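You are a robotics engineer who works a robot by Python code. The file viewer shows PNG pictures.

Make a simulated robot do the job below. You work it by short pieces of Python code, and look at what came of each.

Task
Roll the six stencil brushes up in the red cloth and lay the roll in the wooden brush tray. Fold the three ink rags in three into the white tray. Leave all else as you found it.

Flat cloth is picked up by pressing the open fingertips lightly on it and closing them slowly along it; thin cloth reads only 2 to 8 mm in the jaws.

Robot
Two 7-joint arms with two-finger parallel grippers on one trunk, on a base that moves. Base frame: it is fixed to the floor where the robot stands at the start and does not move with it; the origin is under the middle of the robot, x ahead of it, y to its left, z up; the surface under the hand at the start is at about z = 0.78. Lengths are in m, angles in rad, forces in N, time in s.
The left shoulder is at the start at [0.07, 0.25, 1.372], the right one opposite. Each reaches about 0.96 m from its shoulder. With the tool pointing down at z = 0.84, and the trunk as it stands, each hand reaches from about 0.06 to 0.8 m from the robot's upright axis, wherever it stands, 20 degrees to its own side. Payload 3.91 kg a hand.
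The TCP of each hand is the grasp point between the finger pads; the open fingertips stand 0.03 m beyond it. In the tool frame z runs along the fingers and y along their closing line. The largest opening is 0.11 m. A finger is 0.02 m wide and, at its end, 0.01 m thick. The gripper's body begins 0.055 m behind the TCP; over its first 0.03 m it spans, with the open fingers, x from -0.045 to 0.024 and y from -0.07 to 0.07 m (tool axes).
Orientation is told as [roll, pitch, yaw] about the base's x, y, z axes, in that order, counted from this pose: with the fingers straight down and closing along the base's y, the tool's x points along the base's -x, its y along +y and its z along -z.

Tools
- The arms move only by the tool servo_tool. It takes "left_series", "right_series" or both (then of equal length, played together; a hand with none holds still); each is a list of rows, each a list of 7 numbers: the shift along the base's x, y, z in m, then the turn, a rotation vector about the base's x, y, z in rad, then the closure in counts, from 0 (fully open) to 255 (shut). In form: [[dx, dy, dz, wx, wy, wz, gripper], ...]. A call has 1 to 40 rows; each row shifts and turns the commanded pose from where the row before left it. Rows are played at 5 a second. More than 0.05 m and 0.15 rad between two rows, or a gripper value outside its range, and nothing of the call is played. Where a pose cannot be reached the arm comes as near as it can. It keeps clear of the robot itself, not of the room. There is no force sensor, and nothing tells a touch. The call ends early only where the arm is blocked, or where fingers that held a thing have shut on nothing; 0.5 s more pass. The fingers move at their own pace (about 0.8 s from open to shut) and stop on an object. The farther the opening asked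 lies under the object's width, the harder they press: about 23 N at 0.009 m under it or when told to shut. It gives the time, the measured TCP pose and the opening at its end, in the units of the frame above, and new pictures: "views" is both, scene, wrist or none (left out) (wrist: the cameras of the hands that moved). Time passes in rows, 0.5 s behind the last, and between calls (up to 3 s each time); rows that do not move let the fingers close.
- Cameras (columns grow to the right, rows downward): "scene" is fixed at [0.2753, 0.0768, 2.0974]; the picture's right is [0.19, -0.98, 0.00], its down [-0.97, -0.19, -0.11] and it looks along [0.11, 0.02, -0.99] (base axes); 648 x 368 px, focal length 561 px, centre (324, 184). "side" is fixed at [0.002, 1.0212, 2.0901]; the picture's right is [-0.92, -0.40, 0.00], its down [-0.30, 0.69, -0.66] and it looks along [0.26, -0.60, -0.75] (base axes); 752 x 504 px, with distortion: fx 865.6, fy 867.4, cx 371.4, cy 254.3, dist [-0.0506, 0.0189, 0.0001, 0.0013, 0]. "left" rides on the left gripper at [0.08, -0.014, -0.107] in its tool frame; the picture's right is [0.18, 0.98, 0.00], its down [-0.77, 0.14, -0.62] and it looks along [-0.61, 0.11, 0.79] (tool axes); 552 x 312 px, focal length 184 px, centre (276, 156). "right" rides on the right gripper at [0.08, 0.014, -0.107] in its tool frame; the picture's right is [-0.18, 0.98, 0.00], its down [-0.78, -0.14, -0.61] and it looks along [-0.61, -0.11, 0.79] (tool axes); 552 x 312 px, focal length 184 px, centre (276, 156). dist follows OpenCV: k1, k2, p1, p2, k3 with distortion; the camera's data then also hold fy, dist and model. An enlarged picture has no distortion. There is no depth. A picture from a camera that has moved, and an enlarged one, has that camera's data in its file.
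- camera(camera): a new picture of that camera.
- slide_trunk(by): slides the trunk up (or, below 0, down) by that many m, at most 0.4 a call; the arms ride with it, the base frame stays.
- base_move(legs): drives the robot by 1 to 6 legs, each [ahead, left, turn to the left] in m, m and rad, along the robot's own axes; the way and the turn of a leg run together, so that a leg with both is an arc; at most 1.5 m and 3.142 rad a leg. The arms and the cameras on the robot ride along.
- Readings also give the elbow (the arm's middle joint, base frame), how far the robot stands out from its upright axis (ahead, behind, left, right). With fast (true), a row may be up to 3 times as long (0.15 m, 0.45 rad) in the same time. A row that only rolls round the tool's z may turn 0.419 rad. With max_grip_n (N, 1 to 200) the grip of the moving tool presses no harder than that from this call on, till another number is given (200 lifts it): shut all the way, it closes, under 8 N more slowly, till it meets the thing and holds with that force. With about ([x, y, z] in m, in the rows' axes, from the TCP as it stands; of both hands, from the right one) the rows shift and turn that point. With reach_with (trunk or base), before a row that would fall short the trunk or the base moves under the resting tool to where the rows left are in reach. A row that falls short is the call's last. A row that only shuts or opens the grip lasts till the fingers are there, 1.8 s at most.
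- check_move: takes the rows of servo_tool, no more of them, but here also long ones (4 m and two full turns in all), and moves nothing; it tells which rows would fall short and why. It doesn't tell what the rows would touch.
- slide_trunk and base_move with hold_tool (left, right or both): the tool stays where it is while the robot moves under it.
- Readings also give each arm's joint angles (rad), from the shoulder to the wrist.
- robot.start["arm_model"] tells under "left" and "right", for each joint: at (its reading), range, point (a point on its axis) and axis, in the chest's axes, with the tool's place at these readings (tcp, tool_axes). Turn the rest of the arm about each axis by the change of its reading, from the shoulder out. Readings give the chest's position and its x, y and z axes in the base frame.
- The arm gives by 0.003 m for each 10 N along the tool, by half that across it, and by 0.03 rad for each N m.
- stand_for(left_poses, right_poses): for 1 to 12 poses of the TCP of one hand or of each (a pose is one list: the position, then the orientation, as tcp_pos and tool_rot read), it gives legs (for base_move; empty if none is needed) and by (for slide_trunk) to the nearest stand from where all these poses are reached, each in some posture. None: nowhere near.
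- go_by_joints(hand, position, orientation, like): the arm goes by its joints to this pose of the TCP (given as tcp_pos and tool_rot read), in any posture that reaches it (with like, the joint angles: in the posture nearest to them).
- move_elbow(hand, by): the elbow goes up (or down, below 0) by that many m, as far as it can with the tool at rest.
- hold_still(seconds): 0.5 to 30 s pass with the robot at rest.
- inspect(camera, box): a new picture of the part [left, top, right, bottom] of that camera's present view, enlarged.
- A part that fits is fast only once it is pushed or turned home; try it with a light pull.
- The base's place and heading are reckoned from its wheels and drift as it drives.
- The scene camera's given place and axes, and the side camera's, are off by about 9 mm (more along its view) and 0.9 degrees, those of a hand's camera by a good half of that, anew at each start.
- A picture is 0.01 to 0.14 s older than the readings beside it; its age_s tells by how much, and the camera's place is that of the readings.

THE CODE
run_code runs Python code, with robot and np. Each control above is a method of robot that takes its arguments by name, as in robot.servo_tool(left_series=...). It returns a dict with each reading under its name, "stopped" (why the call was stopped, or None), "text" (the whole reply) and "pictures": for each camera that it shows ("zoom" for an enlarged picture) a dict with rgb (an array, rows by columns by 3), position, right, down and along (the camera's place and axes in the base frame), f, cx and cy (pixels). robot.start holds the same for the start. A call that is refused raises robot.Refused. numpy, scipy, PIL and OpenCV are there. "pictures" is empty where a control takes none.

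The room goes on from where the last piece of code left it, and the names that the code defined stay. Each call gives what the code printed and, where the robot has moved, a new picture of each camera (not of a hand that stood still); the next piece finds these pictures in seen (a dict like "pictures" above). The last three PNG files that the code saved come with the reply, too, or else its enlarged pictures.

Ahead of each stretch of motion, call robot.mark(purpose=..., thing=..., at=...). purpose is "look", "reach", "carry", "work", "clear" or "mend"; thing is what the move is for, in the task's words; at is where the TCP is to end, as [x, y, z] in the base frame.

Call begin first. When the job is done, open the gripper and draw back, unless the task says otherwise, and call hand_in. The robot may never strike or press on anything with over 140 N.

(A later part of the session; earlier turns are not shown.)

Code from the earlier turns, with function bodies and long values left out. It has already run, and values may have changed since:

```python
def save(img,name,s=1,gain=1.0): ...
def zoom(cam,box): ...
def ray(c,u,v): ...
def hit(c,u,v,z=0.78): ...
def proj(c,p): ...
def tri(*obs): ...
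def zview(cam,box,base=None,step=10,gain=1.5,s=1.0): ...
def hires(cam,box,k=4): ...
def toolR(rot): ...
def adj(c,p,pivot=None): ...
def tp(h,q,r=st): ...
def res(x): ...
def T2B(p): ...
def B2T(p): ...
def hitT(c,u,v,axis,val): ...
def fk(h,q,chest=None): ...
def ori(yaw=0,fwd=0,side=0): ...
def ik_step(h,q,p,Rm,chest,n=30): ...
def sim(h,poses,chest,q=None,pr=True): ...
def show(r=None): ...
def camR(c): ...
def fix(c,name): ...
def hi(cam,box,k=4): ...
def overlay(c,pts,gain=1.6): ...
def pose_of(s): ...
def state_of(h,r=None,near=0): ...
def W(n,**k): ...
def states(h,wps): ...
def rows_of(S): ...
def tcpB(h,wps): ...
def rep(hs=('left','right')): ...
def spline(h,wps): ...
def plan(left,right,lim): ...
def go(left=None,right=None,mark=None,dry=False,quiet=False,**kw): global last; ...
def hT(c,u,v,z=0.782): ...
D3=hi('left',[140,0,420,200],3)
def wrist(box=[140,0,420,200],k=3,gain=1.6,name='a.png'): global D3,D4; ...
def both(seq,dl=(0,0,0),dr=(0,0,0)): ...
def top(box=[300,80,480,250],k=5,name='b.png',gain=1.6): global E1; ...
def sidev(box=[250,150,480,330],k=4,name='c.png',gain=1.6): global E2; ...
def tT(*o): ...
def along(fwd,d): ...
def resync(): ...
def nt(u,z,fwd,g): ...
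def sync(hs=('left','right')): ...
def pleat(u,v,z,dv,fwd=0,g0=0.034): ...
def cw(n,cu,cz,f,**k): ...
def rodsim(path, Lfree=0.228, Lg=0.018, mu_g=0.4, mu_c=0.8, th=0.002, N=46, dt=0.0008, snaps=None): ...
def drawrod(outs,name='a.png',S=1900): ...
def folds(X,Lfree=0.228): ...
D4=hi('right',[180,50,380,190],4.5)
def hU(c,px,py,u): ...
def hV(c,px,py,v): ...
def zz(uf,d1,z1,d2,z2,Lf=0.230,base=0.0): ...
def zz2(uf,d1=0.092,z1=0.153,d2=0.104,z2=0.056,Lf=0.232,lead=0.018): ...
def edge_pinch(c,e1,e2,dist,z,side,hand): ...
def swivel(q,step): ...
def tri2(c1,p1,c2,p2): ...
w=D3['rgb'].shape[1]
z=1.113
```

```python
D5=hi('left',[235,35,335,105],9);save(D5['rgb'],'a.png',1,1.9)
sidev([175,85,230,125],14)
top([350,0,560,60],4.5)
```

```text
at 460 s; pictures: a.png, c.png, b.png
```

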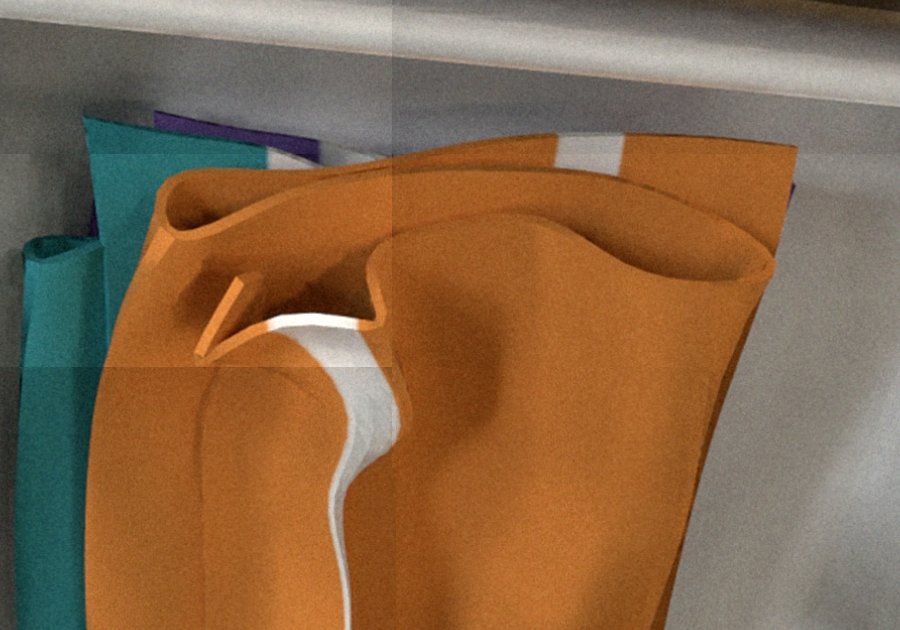

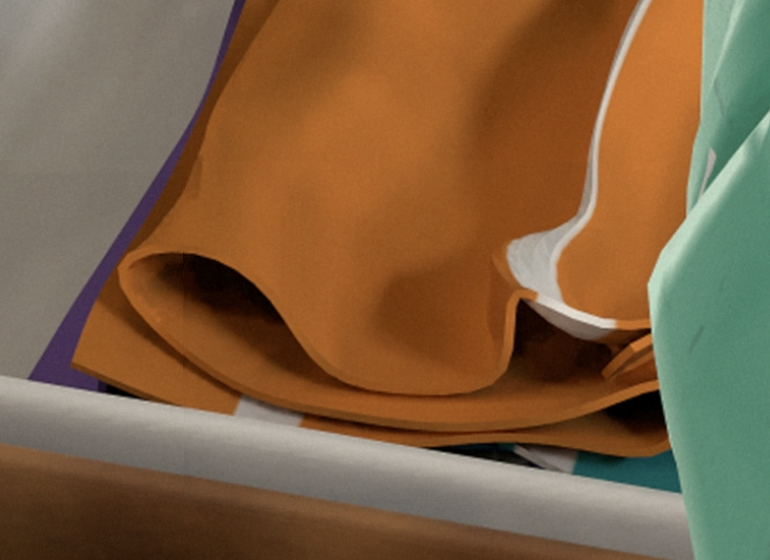

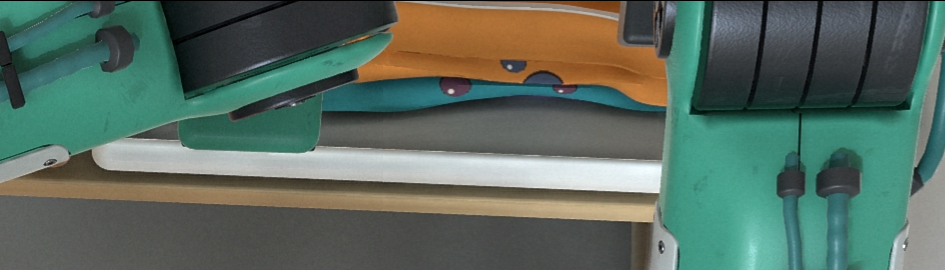

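```python
Lb=[W(3,u=0.655,v=-0.09,z=1.205,fwd=30,g=0.06),W(6,u=0.50,v=0.0,z=1.17,fwd=35,side=0,g=0.11)]
Rb=[W(3,u=0.66,v=-0.268,z=1.205,fwd=33,g=0.06),W(6,u=0.52,v=-0.20,z=1.15,fwd=42,side=-8,g=0.11)]
go(left=Lb,right=Rb,dry=True)
```

```text
CHECK: 9 rows every row is in reach {'left': (array([ 1.42,  0.21, -1.51,  2.03,  0.87, -1.88,  0.29]), np.float64(0.0), np.float64(0.274)), 'right': (array([ 0.38,  0.26, -0.26,  2.28,  0.12, -1.86, -1.33]), np.float64(0.0), np.float64(-0.282))}
at 460 s; pictures: scene, side
```

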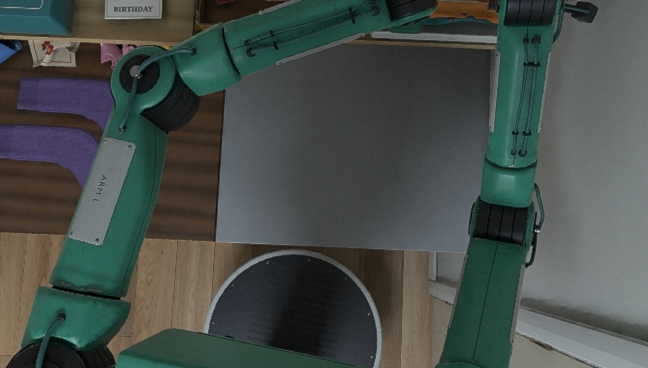

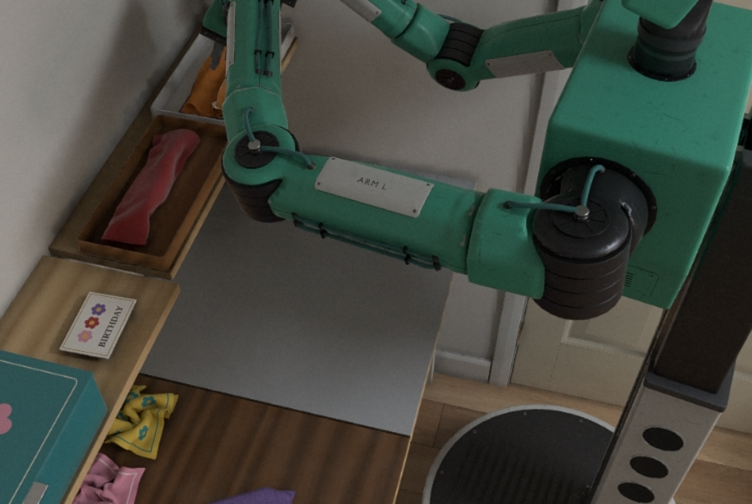

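```python
go(left=Lb,right=Rb,mark=('clear','orange ink rag'))
sidev([130,0,310,150],5.5,) 
D6=hi('side',[60,100,260,290],4.5);save(D6['rgb'],'a.png',1,1.5)
s0=robot.start['pictures']['scene']['rgb'];s1=robot.camera(camera='scene')['pictures']['scene']['rgb']
t0=robot.start['pictures']['side']['rgb'];t1=robot.camera(camera='side')['pictures']['side']['rgb']
import cv2
a=np.hstack([s0,s1]);b=np.hstack([t0,t1]);a=cv2.resize(a,(b.shape[1],int(a.shape[0]*b.shape[1]/a.shape[1])))
save(np.vstack([a,b]),'b.png',1,1.4)
```

```text
t=462.6 left tip [0.5014 0.0004 1.1717] ang [-90.1  34.9  -0. ] open 0.11 err mm [1.4 0.4 1.7] elbow [0.5  0.35 1.36] q [ 1.54  0.21 -1.61  2.03  0.96 -1.78  0.36] chest 1.3754
t=462.6 right tip [ 0.5194 -0.1998  1.1501] ang [89.8 42.  -8.3] open 0.11 err mm [-0.6  0.2  0.1] elbow [ 0.16 -0.26  1.02] q [ 0.38  0.26 -0.26  2.29  0.11 -1.87 -1.32] chest 1.3754
at 463 s; pictures: scene, right, left, side, c.png, a.png, b.png
```

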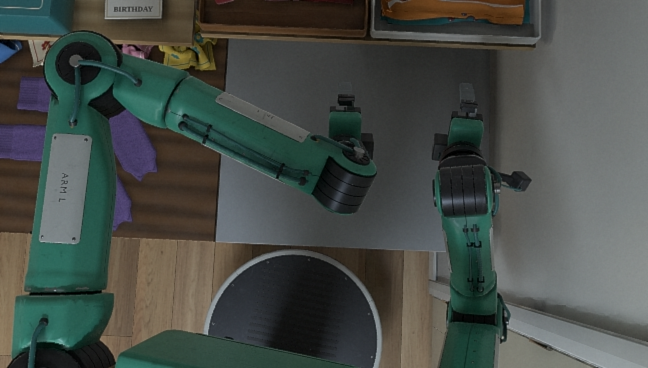

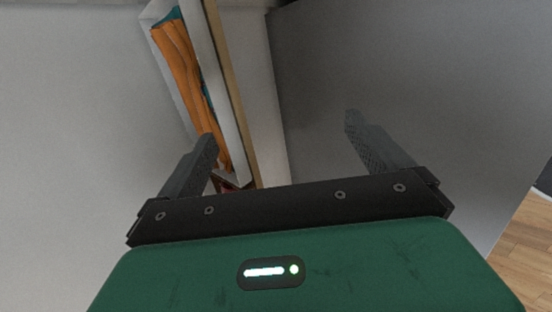

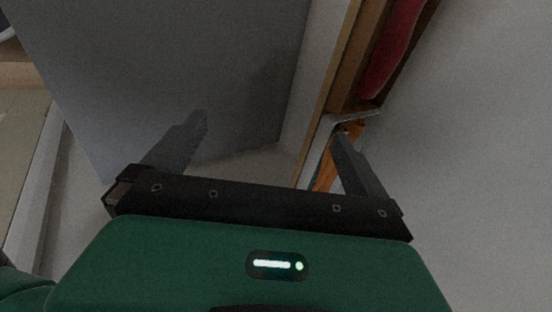

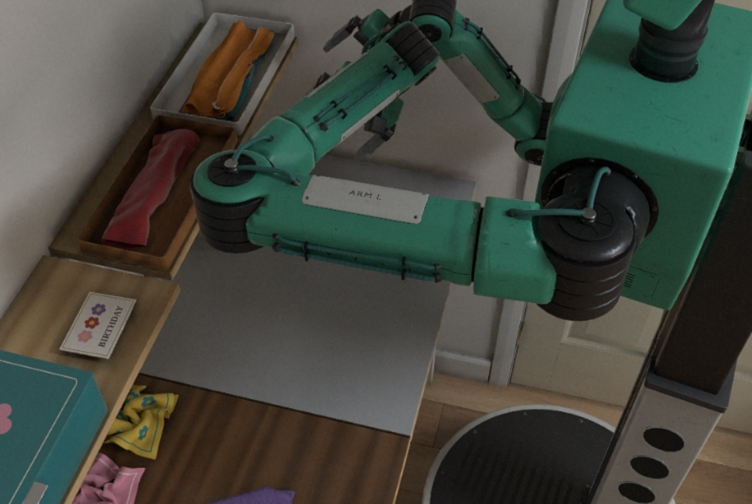

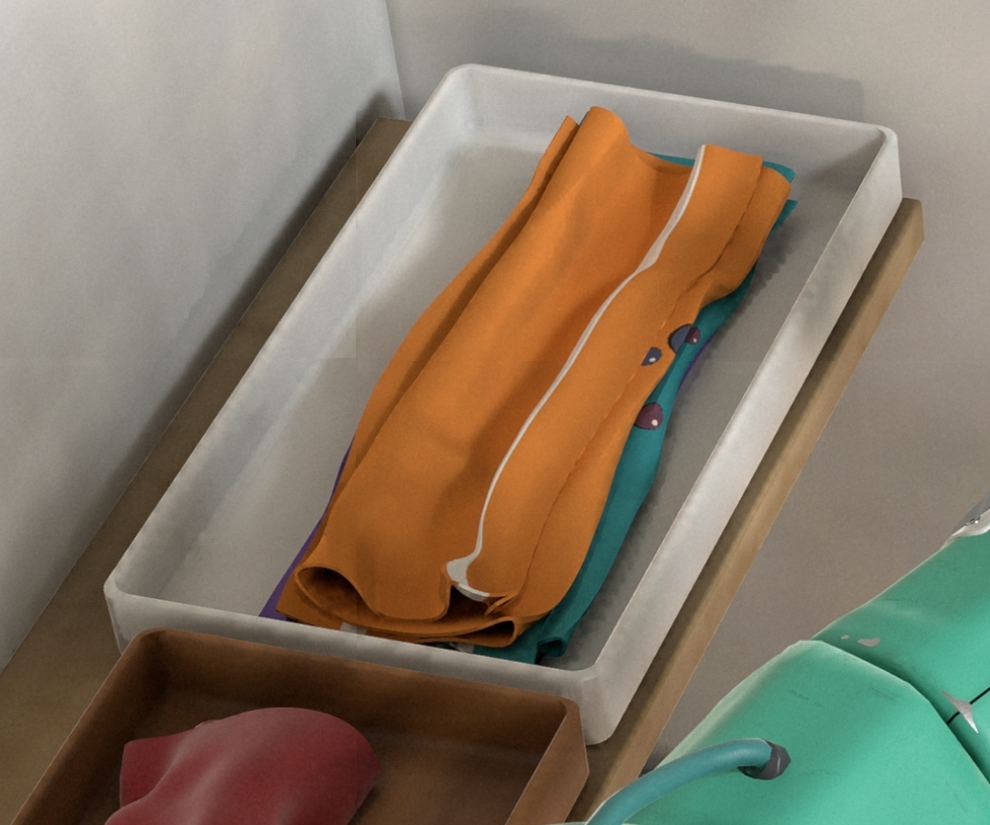

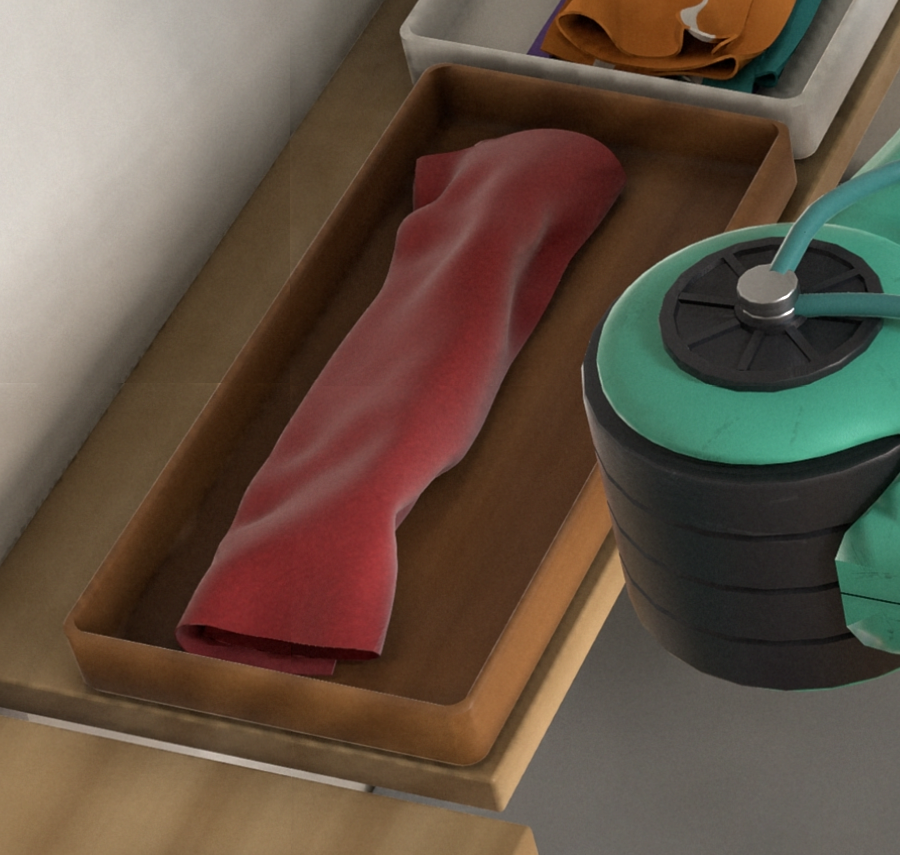

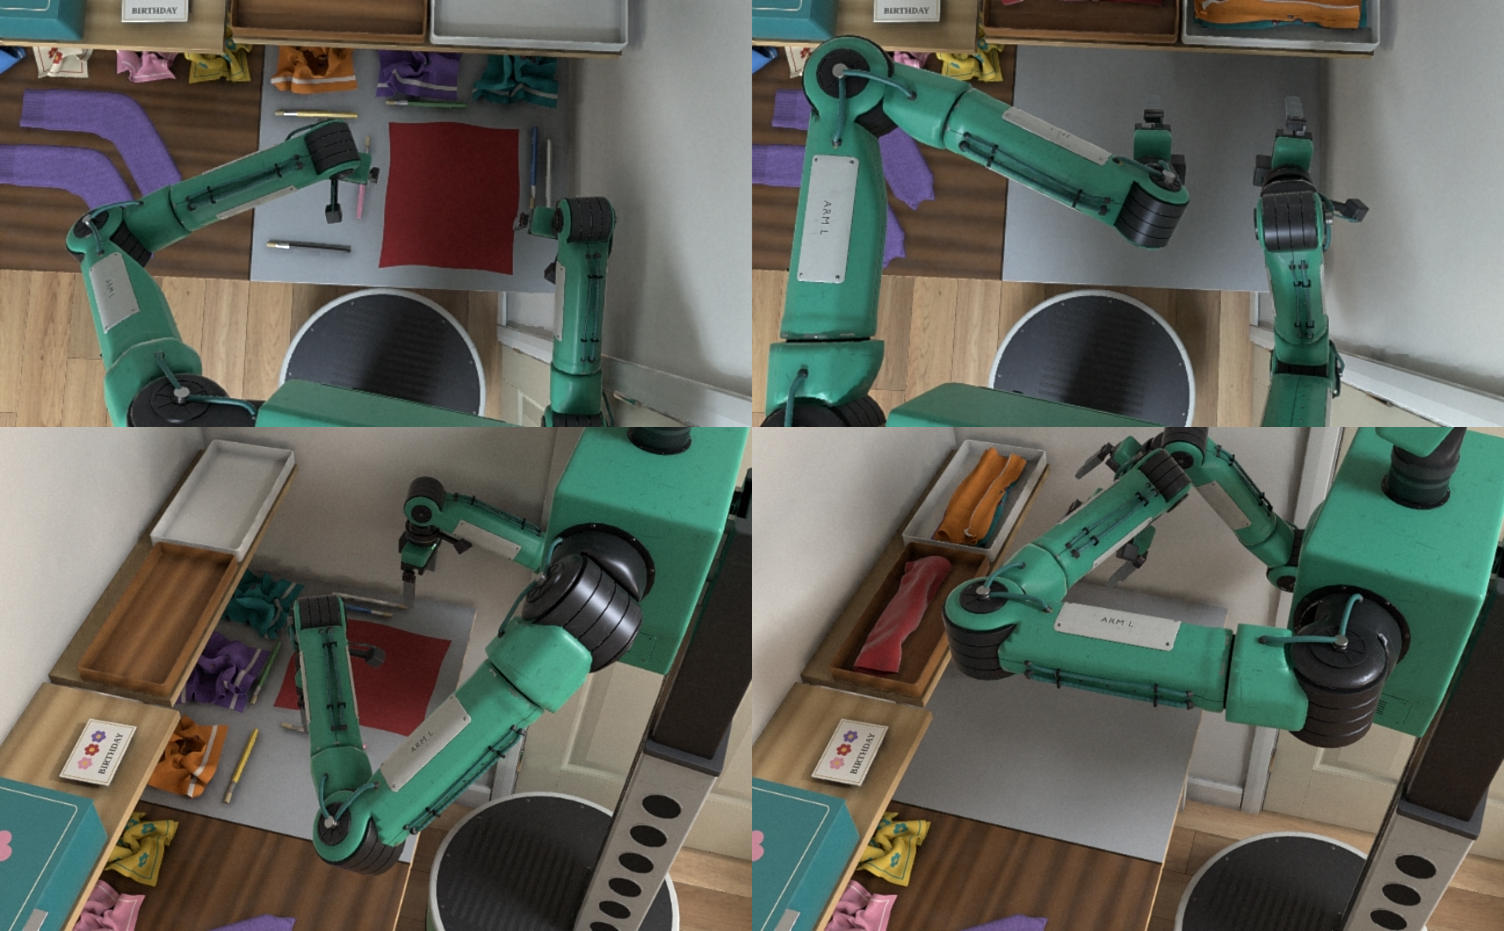

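Request:
hand_in()

```text
Handed in.
```

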